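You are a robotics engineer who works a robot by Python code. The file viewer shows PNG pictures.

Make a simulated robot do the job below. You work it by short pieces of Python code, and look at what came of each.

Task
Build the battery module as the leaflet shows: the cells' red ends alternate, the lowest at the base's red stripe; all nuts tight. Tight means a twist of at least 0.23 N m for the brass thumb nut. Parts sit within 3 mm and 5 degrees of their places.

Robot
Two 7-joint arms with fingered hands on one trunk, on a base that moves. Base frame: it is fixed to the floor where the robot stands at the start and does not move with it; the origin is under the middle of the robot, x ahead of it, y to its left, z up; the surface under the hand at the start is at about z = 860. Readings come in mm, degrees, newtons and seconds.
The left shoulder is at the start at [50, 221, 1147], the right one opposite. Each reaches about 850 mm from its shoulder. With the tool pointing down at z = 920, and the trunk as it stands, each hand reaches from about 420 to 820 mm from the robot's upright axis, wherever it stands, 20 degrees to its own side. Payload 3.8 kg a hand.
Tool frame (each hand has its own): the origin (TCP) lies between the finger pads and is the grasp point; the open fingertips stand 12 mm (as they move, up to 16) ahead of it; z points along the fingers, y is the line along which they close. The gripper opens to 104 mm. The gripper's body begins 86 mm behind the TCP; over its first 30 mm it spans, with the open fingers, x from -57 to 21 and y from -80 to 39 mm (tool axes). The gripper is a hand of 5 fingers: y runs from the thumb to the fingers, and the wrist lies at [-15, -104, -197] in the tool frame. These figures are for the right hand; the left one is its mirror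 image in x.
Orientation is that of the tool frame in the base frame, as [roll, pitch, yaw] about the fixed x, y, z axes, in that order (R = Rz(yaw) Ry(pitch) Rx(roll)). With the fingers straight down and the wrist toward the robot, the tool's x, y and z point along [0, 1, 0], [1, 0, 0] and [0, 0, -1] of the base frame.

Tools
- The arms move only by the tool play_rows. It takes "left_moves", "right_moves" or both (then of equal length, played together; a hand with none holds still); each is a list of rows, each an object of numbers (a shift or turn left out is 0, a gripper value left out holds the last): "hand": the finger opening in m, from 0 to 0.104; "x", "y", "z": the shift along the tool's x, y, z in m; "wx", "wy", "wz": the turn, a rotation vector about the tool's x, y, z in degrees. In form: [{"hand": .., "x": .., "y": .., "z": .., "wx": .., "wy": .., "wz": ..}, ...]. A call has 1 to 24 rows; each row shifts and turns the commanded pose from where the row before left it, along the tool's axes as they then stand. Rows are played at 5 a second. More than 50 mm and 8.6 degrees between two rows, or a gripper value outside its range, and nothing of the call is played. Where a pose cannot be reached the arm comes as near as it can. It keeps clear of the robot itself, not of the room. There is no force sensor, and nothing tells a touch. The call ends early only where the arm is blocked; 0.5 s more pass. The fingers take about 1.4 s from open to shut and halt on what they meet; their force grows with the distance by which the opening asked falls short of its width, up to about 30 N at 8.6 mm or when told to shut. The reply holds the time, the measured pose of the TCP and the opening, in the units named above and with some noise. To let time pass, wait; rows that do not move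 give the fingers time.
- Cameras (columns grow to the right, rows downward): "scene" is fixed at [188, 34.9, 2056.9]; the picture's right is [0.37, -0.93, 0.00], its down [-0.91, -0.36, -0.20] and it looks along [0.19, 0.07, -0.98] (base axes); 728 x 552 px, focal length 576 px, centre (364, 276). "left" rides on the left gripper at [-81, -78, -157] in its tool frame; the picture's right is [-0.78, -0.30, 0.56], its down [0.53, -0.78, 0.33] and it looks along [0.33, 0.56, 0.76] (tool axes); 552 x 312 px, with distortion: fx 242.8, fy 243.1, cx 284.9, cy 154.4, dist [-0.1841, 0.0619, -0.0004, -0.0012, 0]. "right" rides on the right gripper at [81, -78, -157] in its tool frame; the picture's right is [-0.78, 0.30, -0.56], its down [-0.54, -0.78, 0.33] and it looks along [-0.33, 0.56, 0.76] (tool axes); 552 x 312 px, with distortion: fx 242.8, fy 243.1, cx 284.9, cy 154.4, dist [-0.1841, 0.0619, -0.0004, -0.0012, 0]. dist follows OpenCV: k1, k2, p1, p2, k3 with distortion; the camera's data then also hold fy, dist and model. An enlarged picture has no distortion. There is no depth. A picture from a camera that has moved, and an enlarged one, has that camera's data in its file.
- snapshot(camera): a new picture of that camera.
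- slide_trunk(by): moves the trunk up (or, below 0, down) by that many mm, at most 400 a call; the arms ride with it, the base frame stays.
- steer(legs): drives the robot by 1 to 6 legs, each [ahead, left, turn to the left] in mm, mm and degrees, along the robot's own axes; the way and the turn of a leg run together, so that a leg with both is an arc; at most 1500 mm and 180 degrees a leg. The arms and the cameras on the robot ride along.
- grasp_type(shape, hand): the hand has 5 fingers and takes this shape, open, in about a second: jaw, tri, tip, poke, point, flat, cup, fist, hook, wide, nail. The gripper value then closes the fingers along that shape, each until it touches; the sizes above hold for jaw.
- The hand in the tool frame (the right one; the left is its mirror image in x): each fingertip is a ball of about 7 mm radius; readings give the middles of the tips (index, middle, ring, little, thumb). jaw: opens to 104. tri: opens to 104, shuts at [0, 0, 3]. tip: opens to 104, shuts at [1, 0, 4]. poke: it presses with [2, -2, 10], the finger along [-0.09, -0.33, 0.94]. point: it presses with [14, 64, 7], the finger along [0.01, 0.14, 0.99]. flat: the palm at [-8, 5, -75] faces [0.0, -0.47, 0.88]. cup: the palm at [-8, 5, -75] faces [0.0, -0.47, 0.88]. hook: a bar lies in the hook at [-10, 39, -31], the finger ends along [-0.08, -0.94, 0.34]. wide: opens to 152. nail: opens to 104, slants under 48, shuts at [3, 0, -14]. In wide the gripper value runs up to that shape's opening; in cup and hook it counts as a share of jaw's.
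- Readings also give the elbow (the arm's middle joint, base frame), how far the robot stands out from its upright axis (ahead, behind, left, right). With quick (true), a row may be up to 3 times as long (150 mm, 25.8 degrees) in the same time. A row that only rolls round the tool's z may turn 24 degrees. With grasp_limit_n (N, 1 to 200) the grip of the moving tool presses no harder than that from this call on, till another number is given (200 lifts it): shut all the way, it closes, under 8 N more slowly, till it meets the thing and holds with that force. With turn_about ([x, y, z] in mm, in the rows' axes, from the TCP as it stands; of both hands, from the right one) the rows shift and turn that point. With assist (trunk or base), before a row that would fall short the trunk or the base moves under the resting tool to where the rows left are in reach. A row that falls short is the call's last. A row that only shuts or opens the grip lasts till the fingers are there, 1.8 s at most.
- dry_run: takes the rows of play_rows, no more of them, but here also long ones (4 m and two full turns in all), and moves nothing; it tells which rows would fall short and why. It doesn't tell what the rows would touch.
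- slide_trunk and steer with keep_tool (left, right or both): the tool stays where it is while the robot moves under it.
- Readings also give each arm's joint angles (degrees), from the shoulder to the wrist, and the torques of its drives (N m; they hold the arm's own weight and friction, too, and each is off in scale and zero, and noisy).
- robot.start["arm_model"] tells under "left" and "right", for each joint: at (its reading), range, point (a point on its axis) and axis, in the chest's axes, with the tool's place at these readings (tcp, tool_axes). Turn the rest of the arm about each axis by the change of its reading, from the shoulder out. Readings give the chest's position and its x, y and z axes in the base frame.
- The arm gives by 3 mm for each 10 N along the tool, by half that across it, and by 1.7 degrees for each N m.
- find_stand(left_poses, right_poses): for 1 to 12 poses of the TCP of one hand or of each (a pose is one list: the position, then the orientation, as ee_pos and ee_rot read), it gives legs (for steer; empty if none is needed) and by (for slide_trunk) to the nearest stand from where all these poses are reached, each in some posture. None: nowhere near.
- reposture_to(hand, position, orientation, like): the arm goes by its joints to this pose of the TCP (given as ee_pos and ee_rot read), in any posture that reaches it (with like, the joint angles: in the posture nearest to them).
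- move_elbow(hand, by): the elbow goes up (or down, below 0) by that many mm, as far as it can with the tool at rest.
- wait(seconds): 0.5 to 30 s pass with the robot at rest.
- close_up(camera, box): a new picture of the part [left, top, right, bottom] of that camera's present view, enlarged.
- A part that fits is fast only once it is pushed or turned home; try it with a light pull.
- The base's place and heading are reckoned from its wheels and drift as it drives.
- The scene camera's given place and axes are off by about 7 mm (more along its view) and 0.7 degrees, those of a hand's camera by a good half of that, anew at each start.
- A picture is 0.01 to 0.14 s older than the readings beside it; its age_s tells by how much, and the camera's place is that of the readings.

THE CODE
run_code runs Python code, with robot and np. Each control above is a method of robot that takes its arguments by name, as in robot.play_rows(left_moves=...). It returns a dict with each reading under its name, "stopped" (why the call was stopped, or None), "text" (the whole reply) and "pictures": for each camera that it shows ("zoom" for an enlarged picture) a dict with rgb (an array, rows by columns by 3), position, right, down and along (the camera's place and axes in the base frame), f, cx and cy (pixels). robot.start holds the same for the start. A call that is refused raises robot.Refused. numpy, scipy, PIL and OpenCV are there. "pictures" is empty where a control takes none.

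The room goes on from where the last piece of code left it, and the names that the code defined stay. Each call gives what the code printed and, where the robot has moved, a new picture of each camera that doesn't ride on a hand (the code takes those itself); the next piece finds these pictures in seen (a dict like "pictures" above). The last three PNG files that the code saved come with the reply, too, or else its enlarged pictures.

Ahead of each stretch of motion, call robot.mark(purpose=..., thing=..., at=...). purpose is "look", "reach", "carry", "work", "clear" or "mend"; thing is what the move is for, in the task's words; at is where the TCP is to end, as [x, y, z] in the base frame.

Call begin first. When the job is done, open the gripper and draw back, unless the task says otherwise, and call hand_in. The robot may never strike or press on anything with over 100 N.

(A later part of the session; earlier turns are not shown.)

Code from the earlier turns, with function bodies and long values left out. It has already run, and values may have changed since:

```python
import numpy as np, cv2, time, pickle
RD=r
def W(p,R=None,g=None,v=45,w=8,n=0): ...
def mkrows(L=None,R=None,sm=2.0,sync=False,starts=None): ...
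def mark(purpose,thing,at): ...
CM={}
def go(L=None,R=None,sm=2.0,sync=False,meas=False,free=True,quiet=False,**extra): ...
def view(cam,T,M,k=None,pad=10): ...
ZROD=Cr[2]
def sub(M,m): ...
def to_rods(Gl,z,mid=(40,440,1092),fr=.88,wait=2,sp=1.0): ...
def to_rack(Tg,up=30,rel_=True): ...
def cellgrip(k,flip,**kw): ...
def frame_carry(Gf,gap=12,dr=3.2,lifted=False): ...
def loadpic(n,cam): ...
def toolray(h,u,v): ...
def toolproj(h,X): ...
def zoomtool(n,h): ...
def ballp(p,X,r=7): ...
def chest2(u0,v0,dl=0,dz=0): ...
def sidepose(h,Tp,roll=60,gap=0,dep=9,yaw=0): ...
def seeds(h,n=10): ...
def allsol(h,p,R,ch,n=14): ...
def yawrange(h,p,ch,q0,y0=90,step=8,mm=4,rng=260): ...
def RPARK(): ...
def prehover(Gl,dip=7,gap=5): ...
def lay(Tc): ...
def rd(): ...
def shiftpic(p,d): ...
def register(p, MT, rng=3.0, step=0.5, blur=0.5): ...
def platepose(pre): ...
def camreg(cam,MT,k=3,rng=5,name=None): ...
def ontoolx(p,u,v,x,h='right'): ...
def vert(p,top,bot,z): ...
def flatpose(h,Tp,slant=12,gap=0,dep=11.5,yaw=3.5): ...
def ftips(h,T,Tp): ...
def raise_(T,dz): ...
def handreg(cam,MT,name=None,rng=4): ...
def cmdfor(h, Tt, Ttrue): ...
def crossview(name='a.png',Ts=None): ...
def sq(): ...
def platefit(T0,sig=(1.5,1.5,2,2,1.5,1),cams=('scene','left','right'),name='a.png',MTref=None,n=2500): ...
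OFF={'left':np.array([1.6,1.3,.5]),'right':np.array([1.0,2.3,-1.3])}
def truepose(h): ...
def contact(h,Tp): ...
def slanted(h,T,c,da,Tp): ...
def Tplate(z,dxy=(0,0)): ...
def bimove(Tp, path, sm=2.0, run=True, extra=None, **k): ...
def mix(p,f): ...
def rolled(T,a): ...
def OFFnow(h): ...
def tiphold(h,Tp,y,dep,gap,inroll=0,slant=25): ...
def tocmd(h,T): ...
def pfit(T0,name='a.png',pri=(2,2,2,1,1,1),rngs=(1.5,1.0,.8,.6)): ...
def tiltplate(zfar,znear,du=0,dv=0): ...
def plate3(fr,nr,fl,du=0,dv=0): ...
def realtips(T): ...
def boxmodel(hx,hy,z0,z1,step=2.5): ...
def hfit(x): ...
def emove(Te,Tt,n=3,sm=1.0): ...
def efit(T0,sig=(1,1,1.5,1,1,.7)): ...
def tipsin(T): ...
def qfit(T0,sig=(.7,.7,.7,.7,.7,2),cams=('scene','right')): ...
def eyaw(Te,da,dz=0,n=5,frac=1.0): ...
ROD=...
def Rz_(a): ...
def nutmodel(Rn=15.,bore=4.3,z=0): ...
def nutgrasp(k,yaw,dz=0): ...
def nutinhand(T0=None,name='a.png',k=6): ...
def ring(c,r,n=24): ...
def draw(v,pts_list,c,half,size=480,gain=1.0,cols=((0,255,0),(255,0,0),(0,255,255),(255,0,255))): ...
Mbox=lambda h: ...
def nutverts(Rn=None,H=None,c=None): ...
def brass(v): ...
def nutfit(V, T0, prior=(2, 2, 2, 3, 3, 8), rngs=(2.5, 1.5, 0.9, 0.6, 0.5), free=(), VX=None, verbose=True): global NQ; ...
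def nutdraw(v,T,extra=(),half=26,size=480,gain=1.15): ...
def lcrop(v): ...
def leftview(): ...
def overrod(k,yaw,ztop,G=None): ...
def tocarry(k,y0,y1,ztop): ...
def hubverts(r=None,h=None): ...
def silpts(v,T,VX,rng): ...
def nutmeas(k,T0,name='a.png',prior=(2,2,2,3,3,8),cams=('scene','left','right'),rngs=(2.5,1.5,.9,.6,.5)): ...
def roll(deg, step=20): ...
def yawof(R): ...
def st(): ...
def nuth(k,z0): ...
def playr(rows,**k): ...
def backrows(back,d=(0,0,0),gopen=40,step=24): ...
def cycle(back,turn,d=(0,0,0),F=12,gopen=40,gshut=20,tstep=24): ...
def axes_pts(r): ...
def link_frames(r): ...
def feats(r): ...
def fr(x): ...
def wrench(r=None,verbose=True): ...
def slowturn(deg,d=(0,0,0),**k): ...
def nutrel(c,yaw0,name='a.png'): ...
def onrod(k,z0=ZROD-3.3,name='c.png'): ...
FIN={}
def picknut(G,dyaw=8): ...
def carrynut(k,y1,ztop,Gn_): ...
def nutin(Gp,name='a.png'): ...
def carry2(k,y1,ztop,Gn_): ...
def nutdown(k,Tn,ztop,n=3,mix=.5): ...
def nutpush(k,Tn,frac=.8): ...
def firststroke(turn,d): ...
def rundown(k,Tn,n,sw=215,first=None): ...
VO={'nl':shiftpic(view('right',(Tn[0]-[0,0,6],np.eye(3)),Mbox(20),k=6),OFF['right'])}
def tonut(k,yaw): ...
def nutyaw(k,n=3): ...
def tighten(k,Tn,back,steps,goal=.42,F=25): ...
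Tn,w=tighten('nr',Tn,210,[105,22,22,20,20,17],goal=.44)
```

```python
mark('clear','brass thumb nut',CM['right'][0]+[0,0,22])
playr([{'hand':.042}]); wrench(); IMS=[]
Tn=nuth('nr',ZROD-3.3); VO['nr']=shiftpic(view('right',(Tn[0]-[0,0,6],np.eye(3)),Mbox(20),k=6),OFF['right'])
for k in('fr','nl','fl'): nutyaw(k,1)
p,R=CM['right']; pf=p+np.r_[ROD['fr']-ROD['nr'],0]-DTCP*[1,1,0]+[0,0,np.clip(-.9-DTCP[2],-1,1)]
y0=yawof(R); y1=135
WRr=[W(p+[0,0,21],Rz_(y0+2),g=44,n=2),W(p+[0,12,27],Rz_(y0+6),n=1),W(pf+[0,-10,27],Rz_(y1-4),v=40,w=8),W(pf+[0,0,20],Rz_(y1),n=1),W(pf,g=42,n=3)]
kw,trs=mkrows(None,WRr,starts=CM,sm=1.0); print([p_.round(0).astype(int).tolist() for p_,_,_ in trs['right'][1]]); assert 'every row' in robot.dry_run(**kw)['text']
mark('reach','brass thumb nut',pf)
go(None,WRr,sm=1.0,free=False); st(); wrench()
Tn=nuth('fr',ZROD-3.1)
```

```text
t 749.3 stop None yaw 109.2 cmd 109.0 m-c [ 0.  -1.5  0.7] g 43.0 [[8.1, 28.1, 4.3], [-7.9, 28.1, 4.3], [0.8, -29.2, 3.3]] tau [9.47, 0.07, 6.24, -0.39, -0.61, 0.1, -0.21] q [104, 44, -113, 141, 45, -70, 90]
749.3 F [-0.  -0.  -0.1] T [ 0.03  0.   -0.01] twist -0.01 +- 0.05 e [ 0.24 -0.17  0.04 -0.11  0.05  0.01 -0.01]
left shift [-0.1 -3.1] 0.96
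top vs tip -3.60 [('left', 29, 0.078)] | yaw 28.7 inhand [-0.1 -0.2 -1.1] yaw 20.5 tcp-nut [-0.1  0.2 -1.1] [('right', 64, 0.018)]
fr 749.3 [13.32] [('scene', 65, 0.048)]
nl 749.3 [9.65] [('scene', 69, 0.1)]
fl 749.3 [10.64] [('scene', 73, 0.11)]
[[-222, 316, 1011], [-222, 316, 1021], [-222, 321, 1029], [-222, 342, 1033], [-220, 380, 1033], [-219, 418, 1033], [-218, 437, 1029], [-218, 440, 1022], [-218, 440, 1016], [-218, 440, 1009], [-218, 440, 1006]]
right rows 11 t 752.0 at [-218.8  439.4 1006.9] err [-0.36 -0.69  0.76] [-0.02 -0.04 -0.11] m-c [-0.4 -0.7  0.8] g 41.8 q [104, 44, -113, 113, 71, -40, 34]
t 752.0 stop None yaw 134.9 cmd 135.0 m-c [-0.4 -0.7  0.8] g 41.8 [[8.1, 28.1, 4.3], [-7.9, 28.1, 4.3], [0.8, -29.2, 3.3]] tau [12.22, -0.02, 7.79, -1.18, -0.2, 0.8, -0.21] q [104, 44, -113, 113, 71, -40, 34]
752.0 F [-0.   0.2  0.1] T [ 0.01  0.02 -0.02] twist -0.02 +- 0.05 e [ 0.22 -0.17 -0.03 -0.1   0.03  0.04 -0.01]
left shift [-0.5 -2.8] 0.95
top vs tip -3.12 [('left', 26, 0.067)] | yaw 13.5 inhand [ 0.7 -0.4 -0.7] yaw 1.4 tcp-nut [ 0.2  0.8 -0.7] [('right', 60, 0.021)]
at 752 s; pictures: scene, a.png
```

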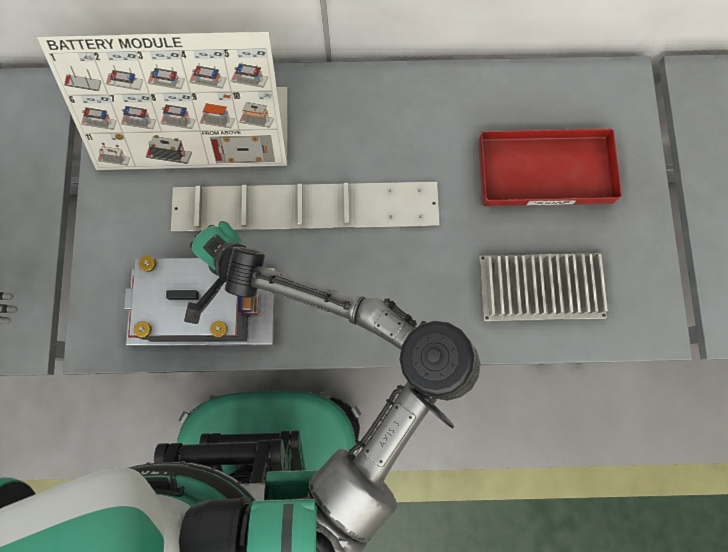

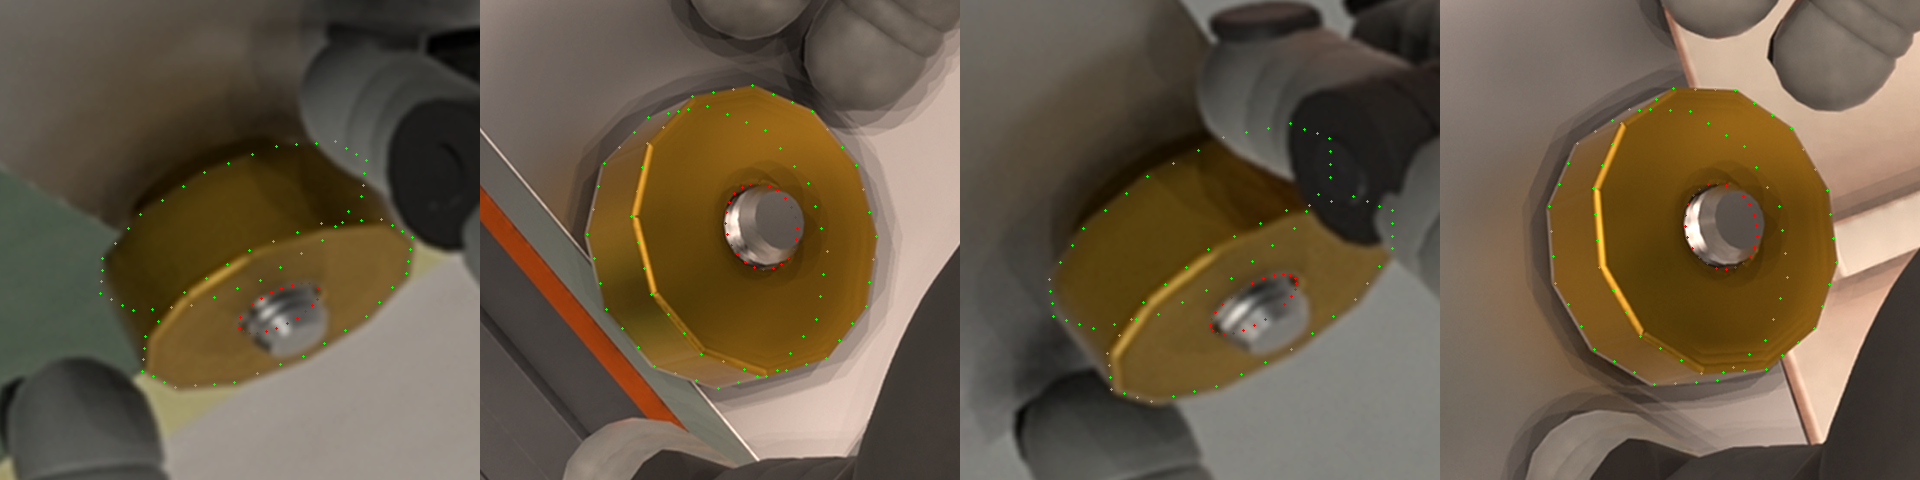

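```python
IMS=[]
mark('work','brass thumb nut',CM['right'][0])
playr([{'hand':.016}]+roll(22,11),grasp_limit_n=25); w=wrench(); Tn=nuth('fr',Tn[0][2])
for a in(15,15,15):
    if w[5]>.43: break
    playr(roll(a,15)); w=wrench(); Tn=nuth('fr',Tn[0][2])
```

```text
t 753.7 stop None yaw 113.3 cmd 113.0 m-c [-1.8 -2.6  2.2] g 18.5 [[8.8, 16.9, 4.5], [-8.8, 17.8, 3.6], [-4.4, -17.6, 2.8]] tau [13.02, 1.42, 8.5, -2.99, -1.02, -0.05, -0.16] q [104, 41, -113, 118, 56, -53, 68]
753.7 F [-2.7  1.6 -2.3] T [0.04 0.01 0.14] twist 0.14 +- 0.05 e [ 1.23  1.15  0.92 -1.88 -0.51 -0.44  0.04]
left shift [ 0.2 -3.1] 0.95
top vs tip -3.28 [('left', 25, 0.155)] | yaw 7.6 inhand [-0.6  0.4 -0.8] yaw 15.7 tcp-nut [-0.4 -0.6 -0.8] [('right', 53, 0.022)]
t 754.6 stop None yaw 98.3 cmd 98.0 m-c [ 1.9 -1.3  1.4] g 19.5 [[8.8, 16.9, 4.5], [-8.9, 15.8, 3.2], [-4.4, -17.6, 2.8]] tau [12.95, -0.95, 9.23, -1.19, -0.74, 0.82, 0.11] q [103, 38, -111, 118, 52, -65, 85]
754.6 F [ 3.3  1.2 -1.9] T [ 0.05 -0.    0.21] twist 0.21 +- 0.05 e [ 1.03 -1.35  1.79 -0.14 -0.1   0.65  0.31]
left shift [-1.5 -2.8] 0.92
top vs tip -3.40 [('left', 14, 0.313)] | yaw 6.5 inhand [ 1.9 -0.7 -0.4] yaw 1.8 tcp-nut [ 1.7  1.  -0.4] [('right', 52, 0.02)]
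t 755.5 stop None yaw 83.4 cmd 83.0 m-c [ 2.5 -1.5  0.4] g 18.8 [[8.2, 15.8, 3.0], [-7.7, 14.0, 3.0], [-0.7, -15.4, 2.5]] tau [13.48, -1.4, 9.44, -1.1, -0.98, 1.06, 0.24] q [103, 32, -111, 116, 53, -75, 100]
755.5 F [ 5.9  0.7 -1.3] T [ 0.02 -0.01  0.26] twist 0.26 +- 0.05 e [ 1.28 -1.95  2.2   0.07 -0.3   1.11  0.44]
left shift [-2.2 -3.1] 0.93
top vs tip -3.35 [('left', 16, 0.134)] | yaw 26.1 inhand [ 3.  -0.2 -1.5] yaw 27.4 tcp-nut [ 3.  -0.1 -1.5] [('right', 43, 0.015)]
t 756.5 stop None yaw 68.1 cmd 68.0 m-c [ 2.2 -2.8  0.9] g 19.1 [[8.2, 15.8, 3.0], [-8.5, 13.5, 1.4], [-3.0, -14.6, 2.6]] tau [13.99, -0.66, 9.57, -2.27, -1.33, 0.67, 0.26] q [101, 27, -108, 112, 56, -86, 112]
756.5 F [ 5.9  1.2 -1.8] T [ 0.06 -0.04  0.31] twist 0.31 +- 0.05 e [ 1.48 -1.38  2.44 -1.12 -0.67  0.89  0.46]
left shift [-2.1 -3.2] 0.96
top vs tip -3.29 [('left', 19, 0.157)] | yaw 20.0 inhand [ 2.1 -0.9 -1.5] yaw 18.1 tcp-nut [ 2.2  0.1 -1.5] [('right', 46, 0.016)]
at 756 s; pictures: scene, a.png
```

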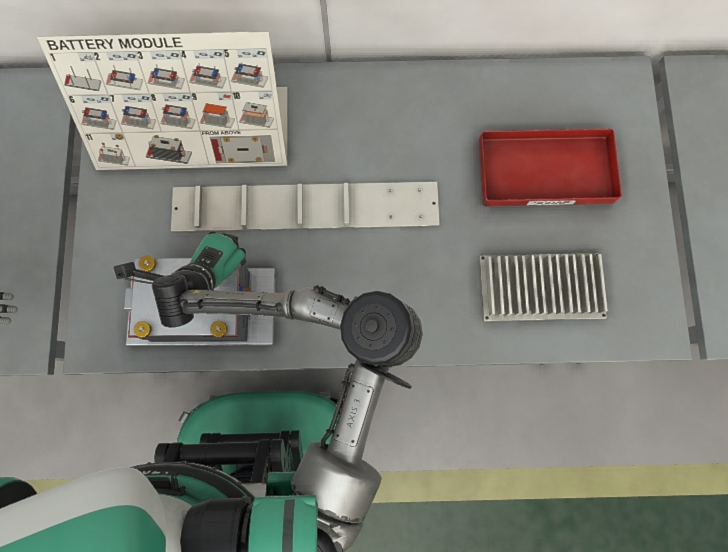

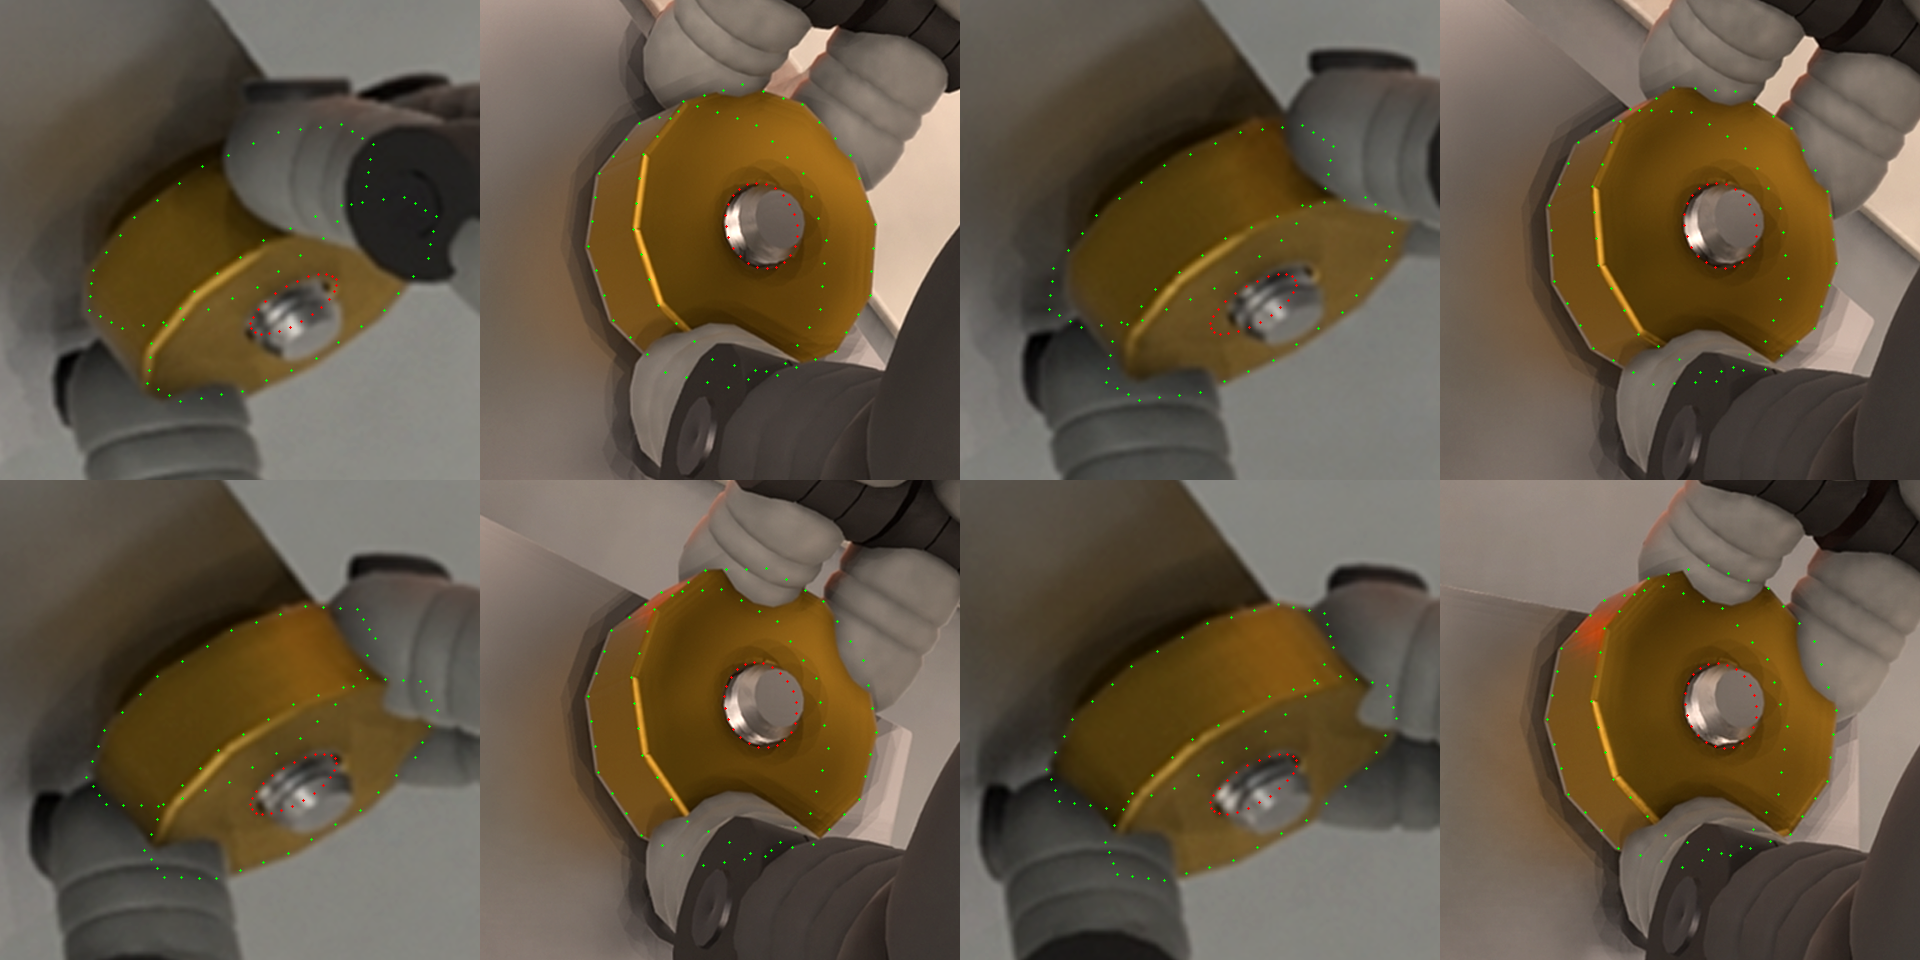

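```python
IMS=[]
playr(backrows(67,(-.2,-.3,0))+[{'hand':.015}]+roll(26,13),grasp_limit_n=27); w=wrench(); Tn=nuth('fr',Tn[0][2])
for a in(15,15,15):
    if w[5]>.44: break
    playr(roll(a,15)); w=wrench(); Tn=nuth('fr',Tn[0][2])
FIN['nr'],_=onrod('nr',name=None)
for k in('nl','fl','nr'): nutyaw(k,1); T,_=onrod(k,name=None)
```

```text
t 760.6 stop None yaw 109.5 cmd 109.0 m-c [-3.5 -3.7  1.2] g 20.9 [[9.2, 15.4, 3.5], [-8.5, 18.3, 4.2], [0.4, -17.0, 2.0]] tau [14.26, 3.01, 7.93, -4.29, -1.32, -0.96, -0.19] q [104, 40, -112, 118, 54, -56, 74]
760.6 F [-6.2  1.6 -3.3] T [0.05 0.01 0.26] twist 0.26 +- 0.05 e [ 2.44  2.65  0.4  -3.19 -0.77 -1.27  0.01]
left shift [-2.7 -3.3] 0.94
top vs tip -3.56 [('left', 14, 0.225)] | yaw 18.8 inhand [-3.8  0.4 -0.9] yaw 0.7 tcp-nut [-3.5 -1.7 -0.8] [('right', 42, 0.013)]
t 761.7 stop None yaw 94.9 cmd 94.0 m-c [-4.5 -3.3  1.4] g 20.6 [[7.7, 14.4, 2.4], [-7.6, 19.9, 3.3], [-2.0, -16.6, 1.5]] tau [13.7, 4.91, 7.47, -4.12, -1.5, -1.95, -0.06] q [102, 36, -110, 118, 52, -68, 89]
761.7 F [-7.9  2.1 -4.4] T [-0.03 -0.01  0.47] twist 0.47 +- 0.05 e [ 1.72  4.37  0.07 -3.06 -0.85 -2.05  0.14]
left shift [-2.7 -3.3] 0.95
top vs tip -3.48 [('left', 15, 0.33)] | yaw 17.1 inhand [-4.8  1.4 -0.7] yaw 17.8 tcp-nut [-4.7 -1.8 -0.7] [('right', 42, 0.014)]
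left shift [-2.7 -3.3] 0.95
nr off [-0.07 -0.   -3.86] yaw 29.6 [('scene', 34, 0.066), ('left', 23, 0.136)]
nl 761.7 [9.54] [('scene', 70, 0.111)]
left shift [-2.7 -3.3] 0.94
nl off [-0.1  -0.48 -3.43] yaw 10.0 [('scene', 65, 0.099), ('left', 28, 0.165)]
fl 761.7 [10.72] [('scene', 74, 0.098)]
left shift [-2.7 -3.3] 0.95
fl off [ 0.13 -0.22 -3.16] yaw 10.1 [('scene', 73, 0.108), ('left', 38, 0.13)]
nr 761.7 [27.1] [('scene', 38, 0.092)]
left shift [-2.7 -3.3] 0.94
nr off [-0.05 -0.05 -3.81] yaw 28.0 [('scene', 34, 0.055), ('left', 21, 0.104)]
at 762 s; pictures: scene, a.png
```

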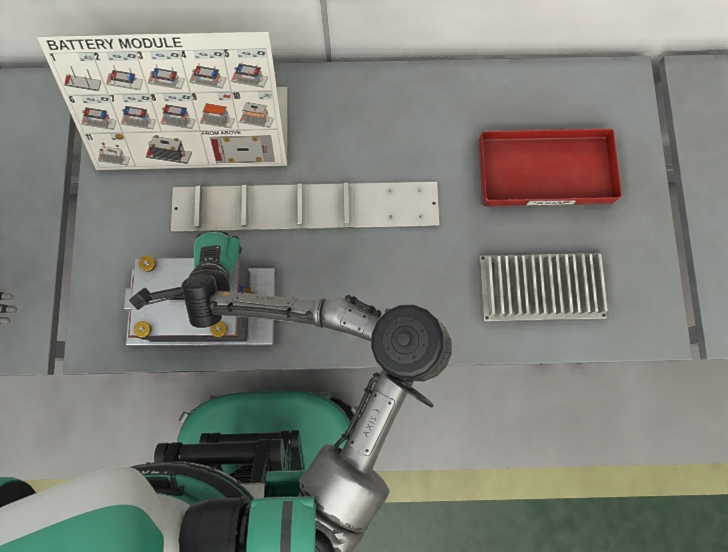

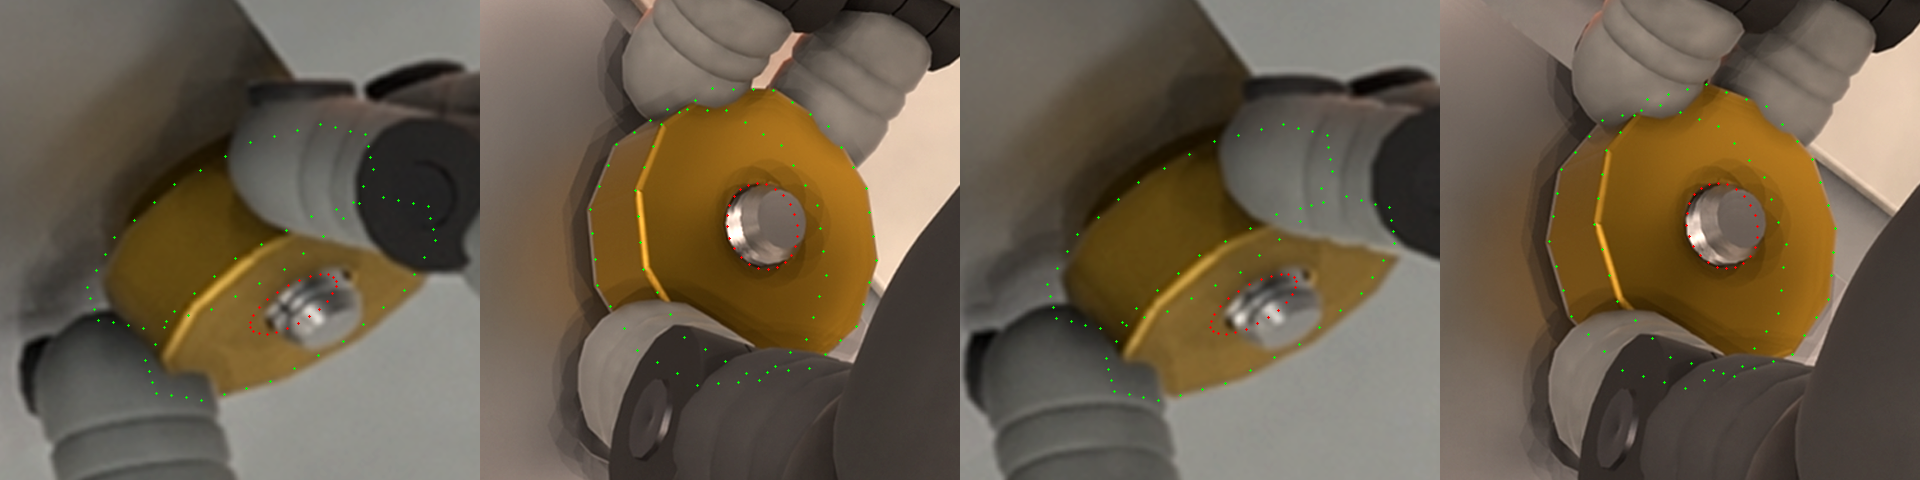

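```python
ZS=ZROD-3.3; DC2=np.array([.7,1.4,.5]); R2LOG={}
def tonext(k,y1):
    mark('clear','brass thumb nut',CM['right'][0]+[0,0,22]); playr([{'hand':.042}])
    p,R=CM['right']; pf=np.r_[ROD[k],ZS-.8]-DC2; y0=yawof(R); e=(pf-p)*[1,1,0]; e/=np.linalg.norm(e); Y=lambda s:Rz_(y0+s*(y1-y0))
    WRr=[W(p+[0,0,22],Y(.08),g=44,n=2),W(p+e*12+[0,0,30],Y(.2),n=1),W(pf-e*10+[0,0,30],Y(.88),v=40,w=8),W(pf+[0,0,21],Y(1),n=1),W(pf,g=42,n=3)]
    kw,trs=mkrows(None,WRr,starts=CM,sm=1.0); print([p_.round(0).astype(int).tolist() for p_,_,_ in trs['right'][1]]); assert 'every row' in robot.dry_run(**kw)['text']
    mark('reach','brass thumb nut',pf); go(None,WRr,sm=1.0,free=False); st(); return nuth(k,ZS)
def nyaw(T): return np.degrees(np.arctan2(T[1][1,0],T[1][0,0]))%30
def retighten(k,Tn,steps=(24,14,14,14),goal=.42):
    mark('work','brass thumb nut',CM['right'][0]); a0=nyaw(Tn); tot=0; out=[]
    for i,a in enumerate(steps):
        if i==0: playr([{'hand':.015}]+roll(a,12),grasp_limit_n=27)
        else: playr(roll(a,15))
        w=wrench(); Tn=nuth(k,ZS); d=(a0-nyaw(Tn)+4)%30-4; a0=nyaw(Tn); tot+=d; out.append((round(d,1),round(w[5],2),round(w[0],1)))
        if w[5]>goal and d<7: break
    R2LOG.setdefault(k,[]).append(out); print(k,'turned',round(tot,1),out); return Tn
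IMS=[]
Tn=tonext('nl',135)
assert np.linalg.norm(DTCP[:2])<2.5 and -2.2<DTCP[2]<1
Tn=retighten('nl',Tn)
```

```text
t 763.2 stop None yaw 94.0 cmd 94.0 m-c [-0.4 -0.5  1.9] g 42.1 [[8.9, 28.3, 4.2], [-7.9, 28.3, 3.5], [-1.3, -29.8, 3.2]] tau [12.0, 0.07, 7.41, -1.17, -0.59, 0.13, -0.23] q [102, 36, -110, 117, 52, -68, 89]
[[-219, 440, 1011], [-219, 440, 1021], [-222, 437, 1031], [-236, 425, 1036], [-264, 402, 1036], [-292, 378, 1036], [-321, 354, 1036], [-348, 331, 1035], [-360, 321, 1029], [-362, 320, 1022], [-362, 320, 1016], [-362, 320, 1009], [-362, 320, 1006]]
right rows 13 t 766.1 at [-362.4  317.2 1008.2] err [-0.44 -2.29  2.44] [ 0.1   0.14 -0.18] m-c [-0.4 -2.3  2.4] g 42.2 q [101, 20, -108, 122, 53, -56, 72]
t 766.1 stop None yaw 134.8 cmd 135.0 m-c [-0.4 -2.3  2.4] g 42.2 [[8.9, 28.3, 4.2], [-7.9, 28.3, 3.5], [-1.3, -29.8, 3.2]] tau [10.88, 0.86, 7.39, -1.15, -0.6, 0.41, -0.16] q [101, 20, -108, 122, 53, -56, 72]
left shift [-0.1 -3. ] 0.96
top vs tip -2.93 [('left', 25, 0.105)] | yaw 9.2 inhand [-1.4 -0.6  0.7] yaw 5.7 tcp-nut [-1.4 -0.5  0.7] [('right', 63, 0.022)]
t 768.1 stop None yaw 111.3 cmd 111.0 m-c [-3.5 -3.7  1.7] g 20.4 [[9.2, 13.8, 2.8], [-7.7, 18.7, 3.5], [-3.2, -18.3, 1.9]] tau [11.19, 3.58, 6.55, -1.98, -0.79, -1.09, -0.23] q [99, 13, -106, 121, 50, -75, 96]
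768.1 F [-4.4  0.7 -0.9] T [0.01 0.01 0.15] twist 0.15 +- 0.05 e [ 0.25  2.38 -0.68 -1.15 -0.11 -1.08 -0.03]
left shift [-1.4 -2.9] 0.97
top vs tip -2.98 [('left', 26, 0.094)] | yaw 5.1 inhand [-3.1  0.4  0.3] yaw 16.2 tcp-nut [-2.7 -1.5  0.3] [('right', 42, 0.016)]
t 769.2 stop None yaw 97.7 cmd 97.0 m-c [-3.9 -2.1  3.1] g 20.4 [[7.8, 12.7, 2.7], [-8.7, 18.5, 4.5], [-4.7, -18.6, 1.8]] tau [10.7, 4.85, 5.29, -1.65, -0.11, -2.33, -0.24] q [98, 8, -104, 118, 52, -85, 108]
769.2 F [-8.9 -0.3 -1.8] T [ 0.01 -0.    0.36] twist 0.36 +- 0.05 e [-0.18  3.62 -1.85 -0.82  0.57 -2.15 -0.04]
left shift [ 0.4 -2.9] 0.96
top vs tip -2.94 [('left', 31, 0.072)] | yaw 2.1 inhand [-6.2 -0.2  0.5] yaw 5.6 tcp-nut [-6.1 -0.6  0.5] [('right', 43, 0.015)]
t 770.1 stop None yaw 83.6 cmd 83.0 m-c [-8.4  1.5  2.1] g 19.8 [[6.8, 8.7, 1.3], [-8.5, 17.3, 3.3], [10.2, -1.8, -2.2]] tau [9.01, 3.66, 3.83, 0.69, 1.64, -3.3, -0.66] q [96, 4, -103, 113, 55, -94, 119]
770.1 F [-15.7  -4.1  -2.7] T [ 0.01 -0.05  0.25] twist 0.25 +- 0.05 e [-1.89  2.57 -3.29  1.41  2.27 -2.98 -0.46]
left shift [ 0.3 -2.8] 0.96
top vs tip -2.98 [('left', 17, 0.142)] | yaw 1.9 inhand [-5.9 -5.4 -5.9] yaw 21.7 tcp-nut [-5.4  6.1 -5.8] [('right', 13, 0.034)]
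t 771.0 stop None yaw 69.4 cmd 69.0 m-c [-7.9  2.5  4.2] g 13.2 [[7.6, 8.7, 2.9], [-8.2, 18.2, 4.9], [8.6, -6.9, -0.5]] tau [7.16, 2.25, 3.1, 1.64, 2.39, -2.65, -0.81] q [96, -1, -101, 108, 61, -102, 129]
771.0 F [-15.4  -3.2   1.8] T [ 0.01 -0.04  0.08] twist 0.08 +- 0.05 e [-3.75  1.18 -3.97  2.43  2.94 -2.21 -0.61]
left shift [ 0.  -2.9] 0.96
top vs tip -3.12 [('left', 16, 0.083)] | yaw 2.1 inhand [-7.4 -2.   2.1] yaw 7.3 tcp-nut [-6.2  4.5  2.2] [('right', 12, 0.036)]
nl turned 7.1 [(np.float64(4.1), np.float64(0.15), np.float64(-4.4)), (np.float64(3.0), np.float64(0.36), np.float64(-8.9)), (np.float64(0.1), np.float64(0.25), np.float64(-15.7)), (np.float64(-0.1), np.float64(0.08), np.float64(-15.4))]
at 771 s; pictures: scene, a.png
```

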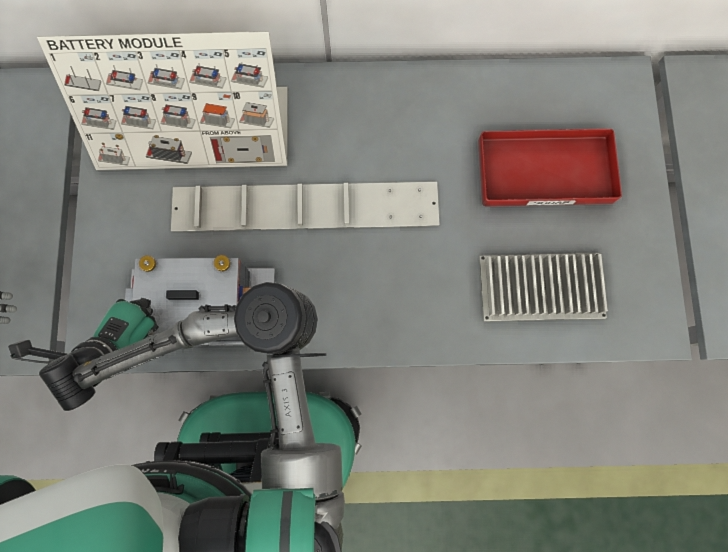

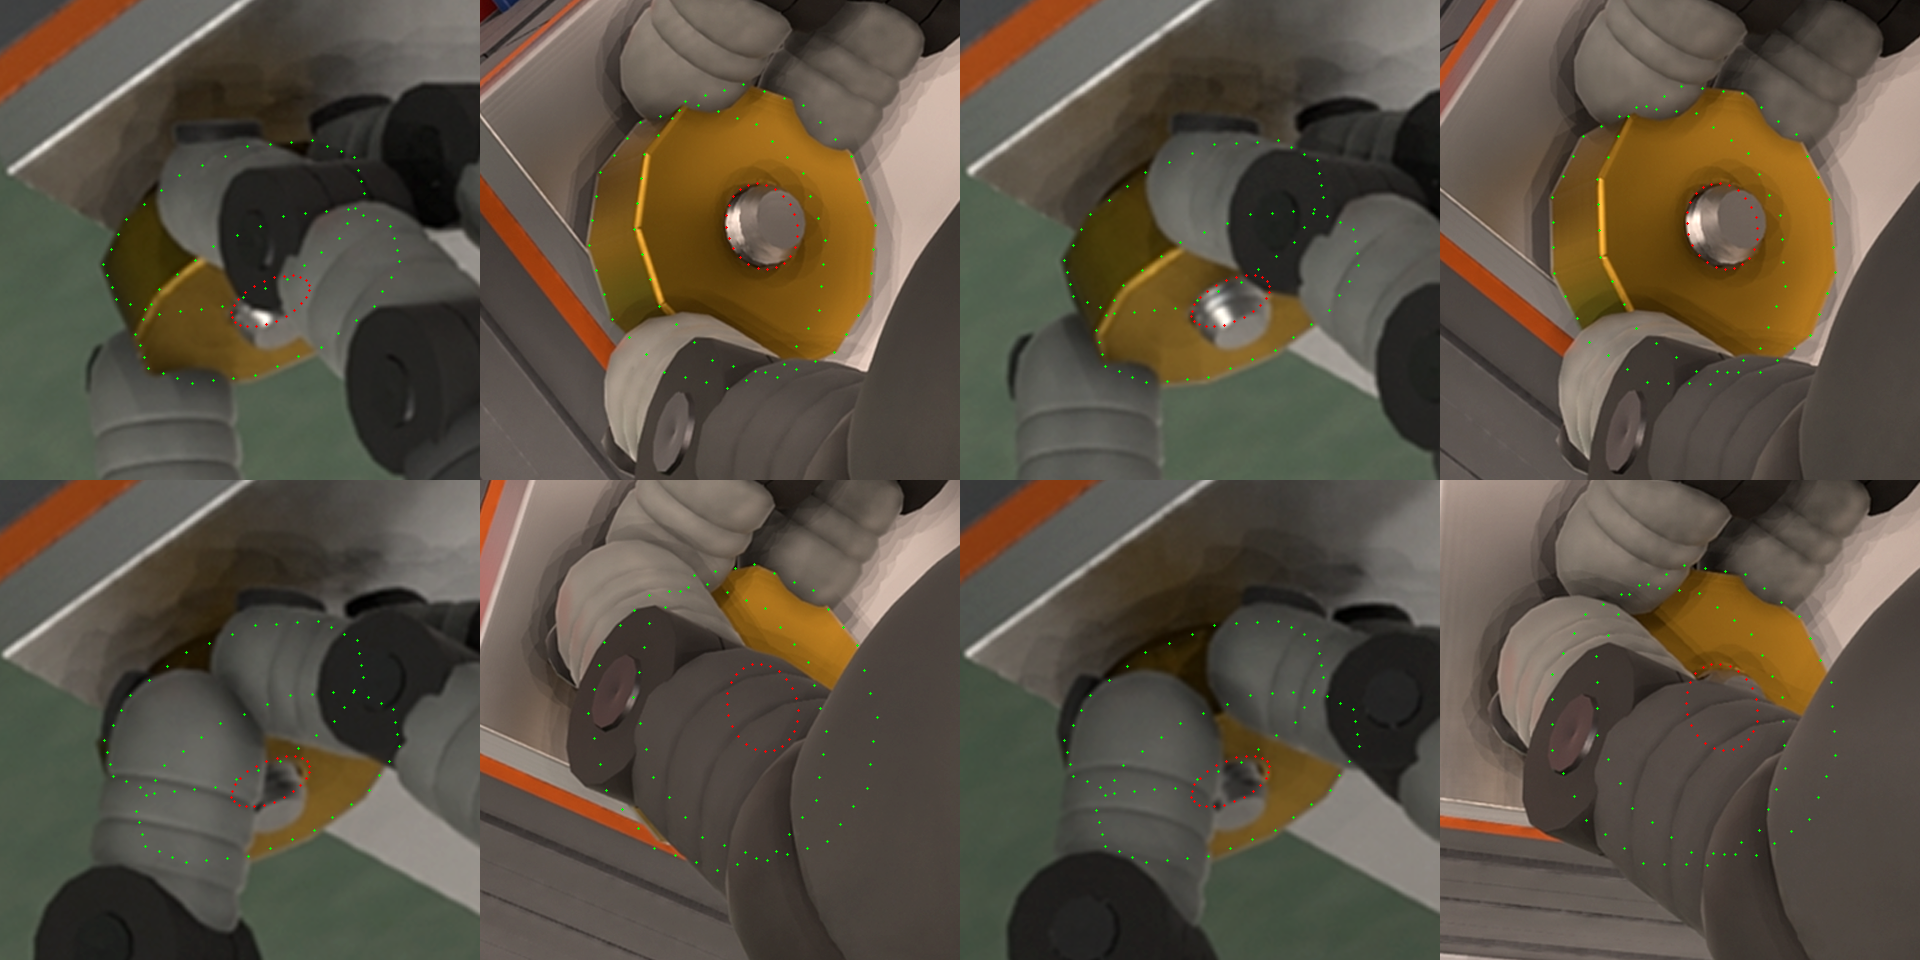

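```python
mark('clear','brass thumb nut',CM['right'][0]+[0,0,24])
playr([{'hand':.03,'z':-.005},{'hand':.044,'z':-.009},{'z':-.010}],grasp_limit_n=12); wrench()
IMS=[]; Tn=nuth('nl',ZS)
for k in('fr','fl'): FIN[k],_=onrod(k,name=None); nutyaw(k,2)
```

```text
t 772.1 stop None yaw 69.0 cmd 69.0 m-c [-0.3 -1.6  1.5] g 43.2 [[8.5, 28.9, 3.7], [-8.8, 28.7, 3.2], [0.1, -31.1, 2.7]] tau [10.37, 0.8, 7.03, -1.25, -0.46, -0.36, -0.26] q [97, 0, -98, 109, 63, -105, 129]
772.1 F [ 0.3 -0.   0.5] T [ 0.03 -0.05 -0.03] twist -0.03 +- 0.05 e [-0.47 -0.4  -0.03 -0.29  0.08  0.07 -0.06]
left shift [ 0.  -3.2] 0.97
top vs tip -3.02 [('left', 48, 0.12)] | yaw 2.1 inhand [-1.4  0.  23.7] yaw 6.9 tcp-nut [-1.4  0.4 23.7] [('right', 60, 0.013)]
left shift [ 0.  -3.2] 0.97
fr off [ 0.14 -0.12 -2.86] yaw 16.7 [('scene', 65, 0.038), ('left', 38, 0.057)]
fr 772.1 [16.75 16.75] [('scene', 65, 0.025)]
left shift [ 0.  -3.2] 0.97
fl off [ 0.21 -0.04 -2.9 ] yaw 10.9 [('scene', 71, 0.092), ('left', 47, 0.045)]
fl 772.1 [10.63 10.46] [('scene', 71, 0.11)]
at 772 s; pictures: scene, a.png
```

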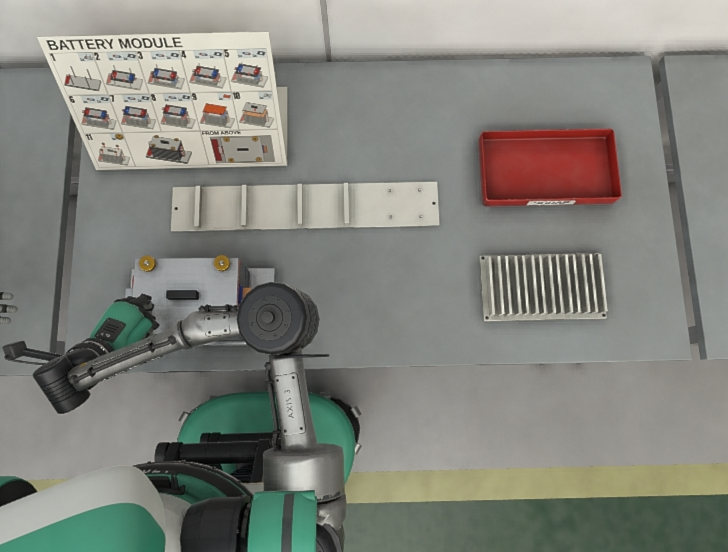

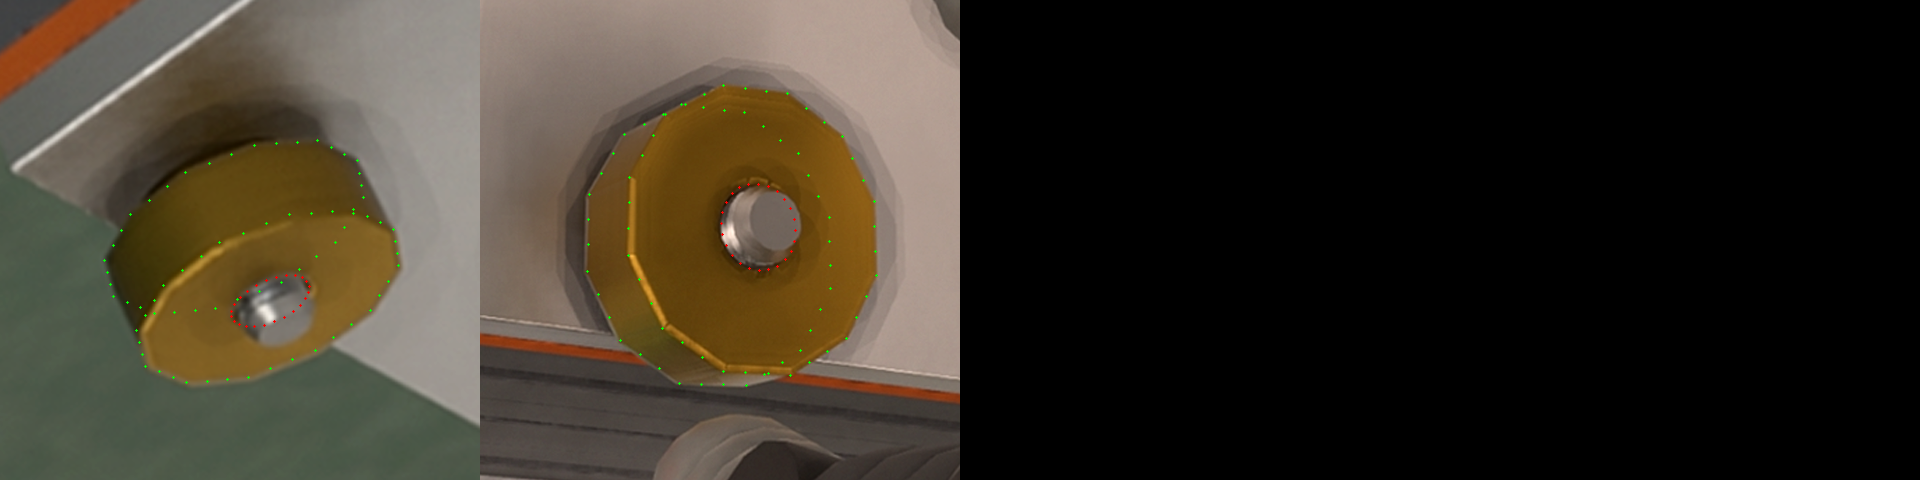

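```python
def arrive(k,y1,lifted,DC=(-.7,.9,1.6)):
    p,R=CM['right']; pf=np.r_[ROD[k],ZS-1.1]-Rz_(y1)[:,0]*.7-DC; y0=yawof(R); e=(pf-p)*[1,1,0]; e/=np.linalg.norm(e); Y=lambda s:Rz_(y0+s*(y1-y0)); zt=pf[2]+32
    WRr=([] if lifted else [W(p+[0,0,22],Y(.06),g=44,n=2)])+[W(np.r_[(p+e*12)[:2],zt],Y(.18),n=1,w=8.4),W(np.r_[(pf-e*10)[:2],zt],Y(.86),v=40,w=8.4),W(pf+[0,0,22],Y(1),n=1,w=8.4),W(pf,g=42,n=3)]
    kw,trs=mkrows(None,WRr,starts=CM,sm=1.0); print([p_.round(0).astype(int).tolist() for p_,_,_ in trs['right'][1]]); assert 'every row' in robot.dry_run(**kw)['text']
    mark('reach','brass thumb nut',pf); go(None,WRr,sm=1.0,free=False); st(); return nuth(k,ZS)
def retighten(k,Tn,steps=(22,12,12,12),goal=.40,F=25):
    g=-CM['right'][1].T@DTCP; e=np.clip((g-[.8,0,-1.2])*.75,-2,2); print('in hand',g.round(1),'shift',e.round(1))
    mark('work','brass thumb nut',CM['right'][0]); a0=nyaw(Tn); tot=0; out=[]
    for i,a in enumerate(steps):
        if i==0: playr(([{'x':e[0]/1000,'y':e[1]/1000,'z':e[2]/1000,'hand':.034}] if np.linalg.norm(e)>.6 else [])+[{'hand':.016}]+roll(a,11),grasp_limit_n=F)
        else: playr(roll(a,12))
        w=wrench(); Tn=nuth(k,ZS); d=(a0-nyaw(Tn)+4)%30-4; a0=nyaw(Tn); tot+=d; out.append((round(float(d),1),round(float(w[5]),2),round(float(w[0]),1)))
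        if (w[5]>goal and d<7) or w[0]<-7: break
    R2LOG.setdefault(k,[]).append(out); print(k,'turned',round(tot,1),out); return Tn
IMS=[]
Tn=arrive('fl',135,True)
assert np.linalg.norm(DTCP[:2])<3.5 and -2.5<DTCP[2]<1.5
Tn=retighten('fl',Tn)
```

```text
[[-362, 324, 1032], [-361, 334, 1036], [-361, 352, 1036], [-360, 371, 1036], [-359, 390, 1036], [-358, 409, 1036], [-358, 428, 1036], [-357, 440, 1031], [-357, 444, 1023], [-357, 444, 1015], [-357, 444, 1008], [-357, 444, 1004]]
right rows 12 t 774.9 at [-358.7  442.4 1007. ] err [-1.88 -1.95  2.61] [0.06 0.23 0.04] m-c [-1.9 -2.   2.6] g 41.9 q [94, 20, -102, 98, 64, -49, 45]
t 774.9 stop None yaw 135.0 cmd 135.0 m-c [-1.9 -2.   2.6] g 41.9 [[8.0, 27.4, 4.2], [-9.8, 27.6, 4.2], [-0.7, -29.4, 3.1]] tau [13.37, 0.29, 7.87, -0.69, -0.24, 0.58, -0.19] q [94, 20, -102, 98, 64, -49, 45]
left shift [ 0.  -3.1] 0.96
top vs tip -2.90 [('left', 39, 0.045)] | yaw 11.0 inhand [ 1.2 -0.6 -1. ] yaw 4.1 tcp-nut [ 0.5  1.3 -1. ] [('right', 63, 0.02)]
in hand [ 1.2 -0.6 -1. ] shift [ 0.3 -0.4  0.2]
t 776.8 stop None yaw 113.1 cmd 113.0 m-c [ 0.3 -2.3  1.9] g 19.0 [[9.2, 14.6, 3.0], [-9.7, 13.3, 3.2], [-1.4, -16.4, 1.9]] tau [13.27, -0.18, 8.43, -0.19, -0.59, 0.97, -0.09] q [94, 16, -102, 100, 54, -63, 73]
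776.8 F [2.6 1.1 0.6] T [-0.03  0.01 -0.02] twist -0.02 +- 0.05 e [-0.01 -0.96  0.46  0.69  0.    0.64  0.11]
left shift [-0.3 -2.8] 0.96
top vs tip -2.90 [('left', 36, 0.036)] | yaw 11.2 inhand [ 2.2 -1.4 -1.4] yaw 11.9 tcp-nut [ 1.5  2.2 -1.4] [('right', 47, 0.018)]
t 777.7 stop None yaw 101.1 cmd 101.0 m-c [ 0.5 -1.2  2.4] g 16.2 [[8.7, 13.8, 4.5], [-8.1, 13.9, 2.9], [-4.6, -14.8, 1.5]] tau [13.45, -0.58, 8.48, -0.85, -0.49, 0.52, -0.08] q [94, 13, -102, 99, 52, -72, 85]
777.7 F [ 1.8 -0.2 -0.5] T [ 0.06 -0.01  0.08] twist 0.08 +- 0.05 e [ 0.24 -1.34  0.68  0.01  0.18  0.36  0.12]
left shift [-0.2 -3. ] 0.97
top vs tip -2.97 [('left', 34, 0.044)] | yaw 10.2 inhand [ 1.9 -0.2 -1.6] yaw 0.9 tcp-nut [ 1.9  0.6 -1.6] [('right', 45, 0.023)]
t 779.4 stop None yaw 89.1 cmd 89.0 m-c [-0.5 -1.1  2.2] g 17.7 [[9.2, 14.6, 3.7], [-9.4, 13.6, 2.5], [-0.8, -16.1, 3.3]] tau [11.83, 0.83, 6.29, -1.42, -0.34, 0.14, -0.27] q [94, 9, -102, 96, 53, -80, 96]
779.4 F [0.4 0.9 3.9] T [ 0.08  0.   -0.06] twist -0.06 +- 0.05 e [-1.37 -0.02 -1.31 -0.44  0.36  0.14 -0.07]
left shift [-0.9 -2.2] 0.95
top vs tip -3.19 [('left', 45, 0.074)] | yaw 21.6 inhand [ 2.6 -2.  -2.1] yaw 7.5 tcp-nut [ 2.6  2.  -2.1] [('right', 42, 0.04)]
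t 783.1 stop None yaw 77.2 cmd 77.0 m-c [-0.  -2.3  2.8] g 15.2 [[9.2, 14.6, 3.7], [-8.8, 14.1, 4.2], [-1.4, -16.9, 3.1]] tau [11.71, -0.37, 6.66, -1.07, -0.52, 0.37, -0.12] q [93, 5, -100, 92, 55, -88, 104]
783.1 F [2.4 0.6 3.8] T [-0.   -0.02  0.04] twist 0.04 +- 0.05 e [-1.5  -1.12 -0.73 -0.15  0.17  0.49  0.08]
left shift [-0.6 -2.3] 0.96
top vs tip -3.37 [('left', 36, 0.137)] | yaw 15.8 inhand [ 1.6 -0.8 -0.6] yaw 1.4 tcp-nut [ 1.7  0.5 -0.6] [('right', 52, 0.023)]
fl turned 25.2 [(-0.2, -0.02, 2.6), (1.0, 0.08, 1.8), (18.6, -0.06, 0.4), (5.8, 0.04, 2.4)]
at 783 s; pictures: scene, a.png
```

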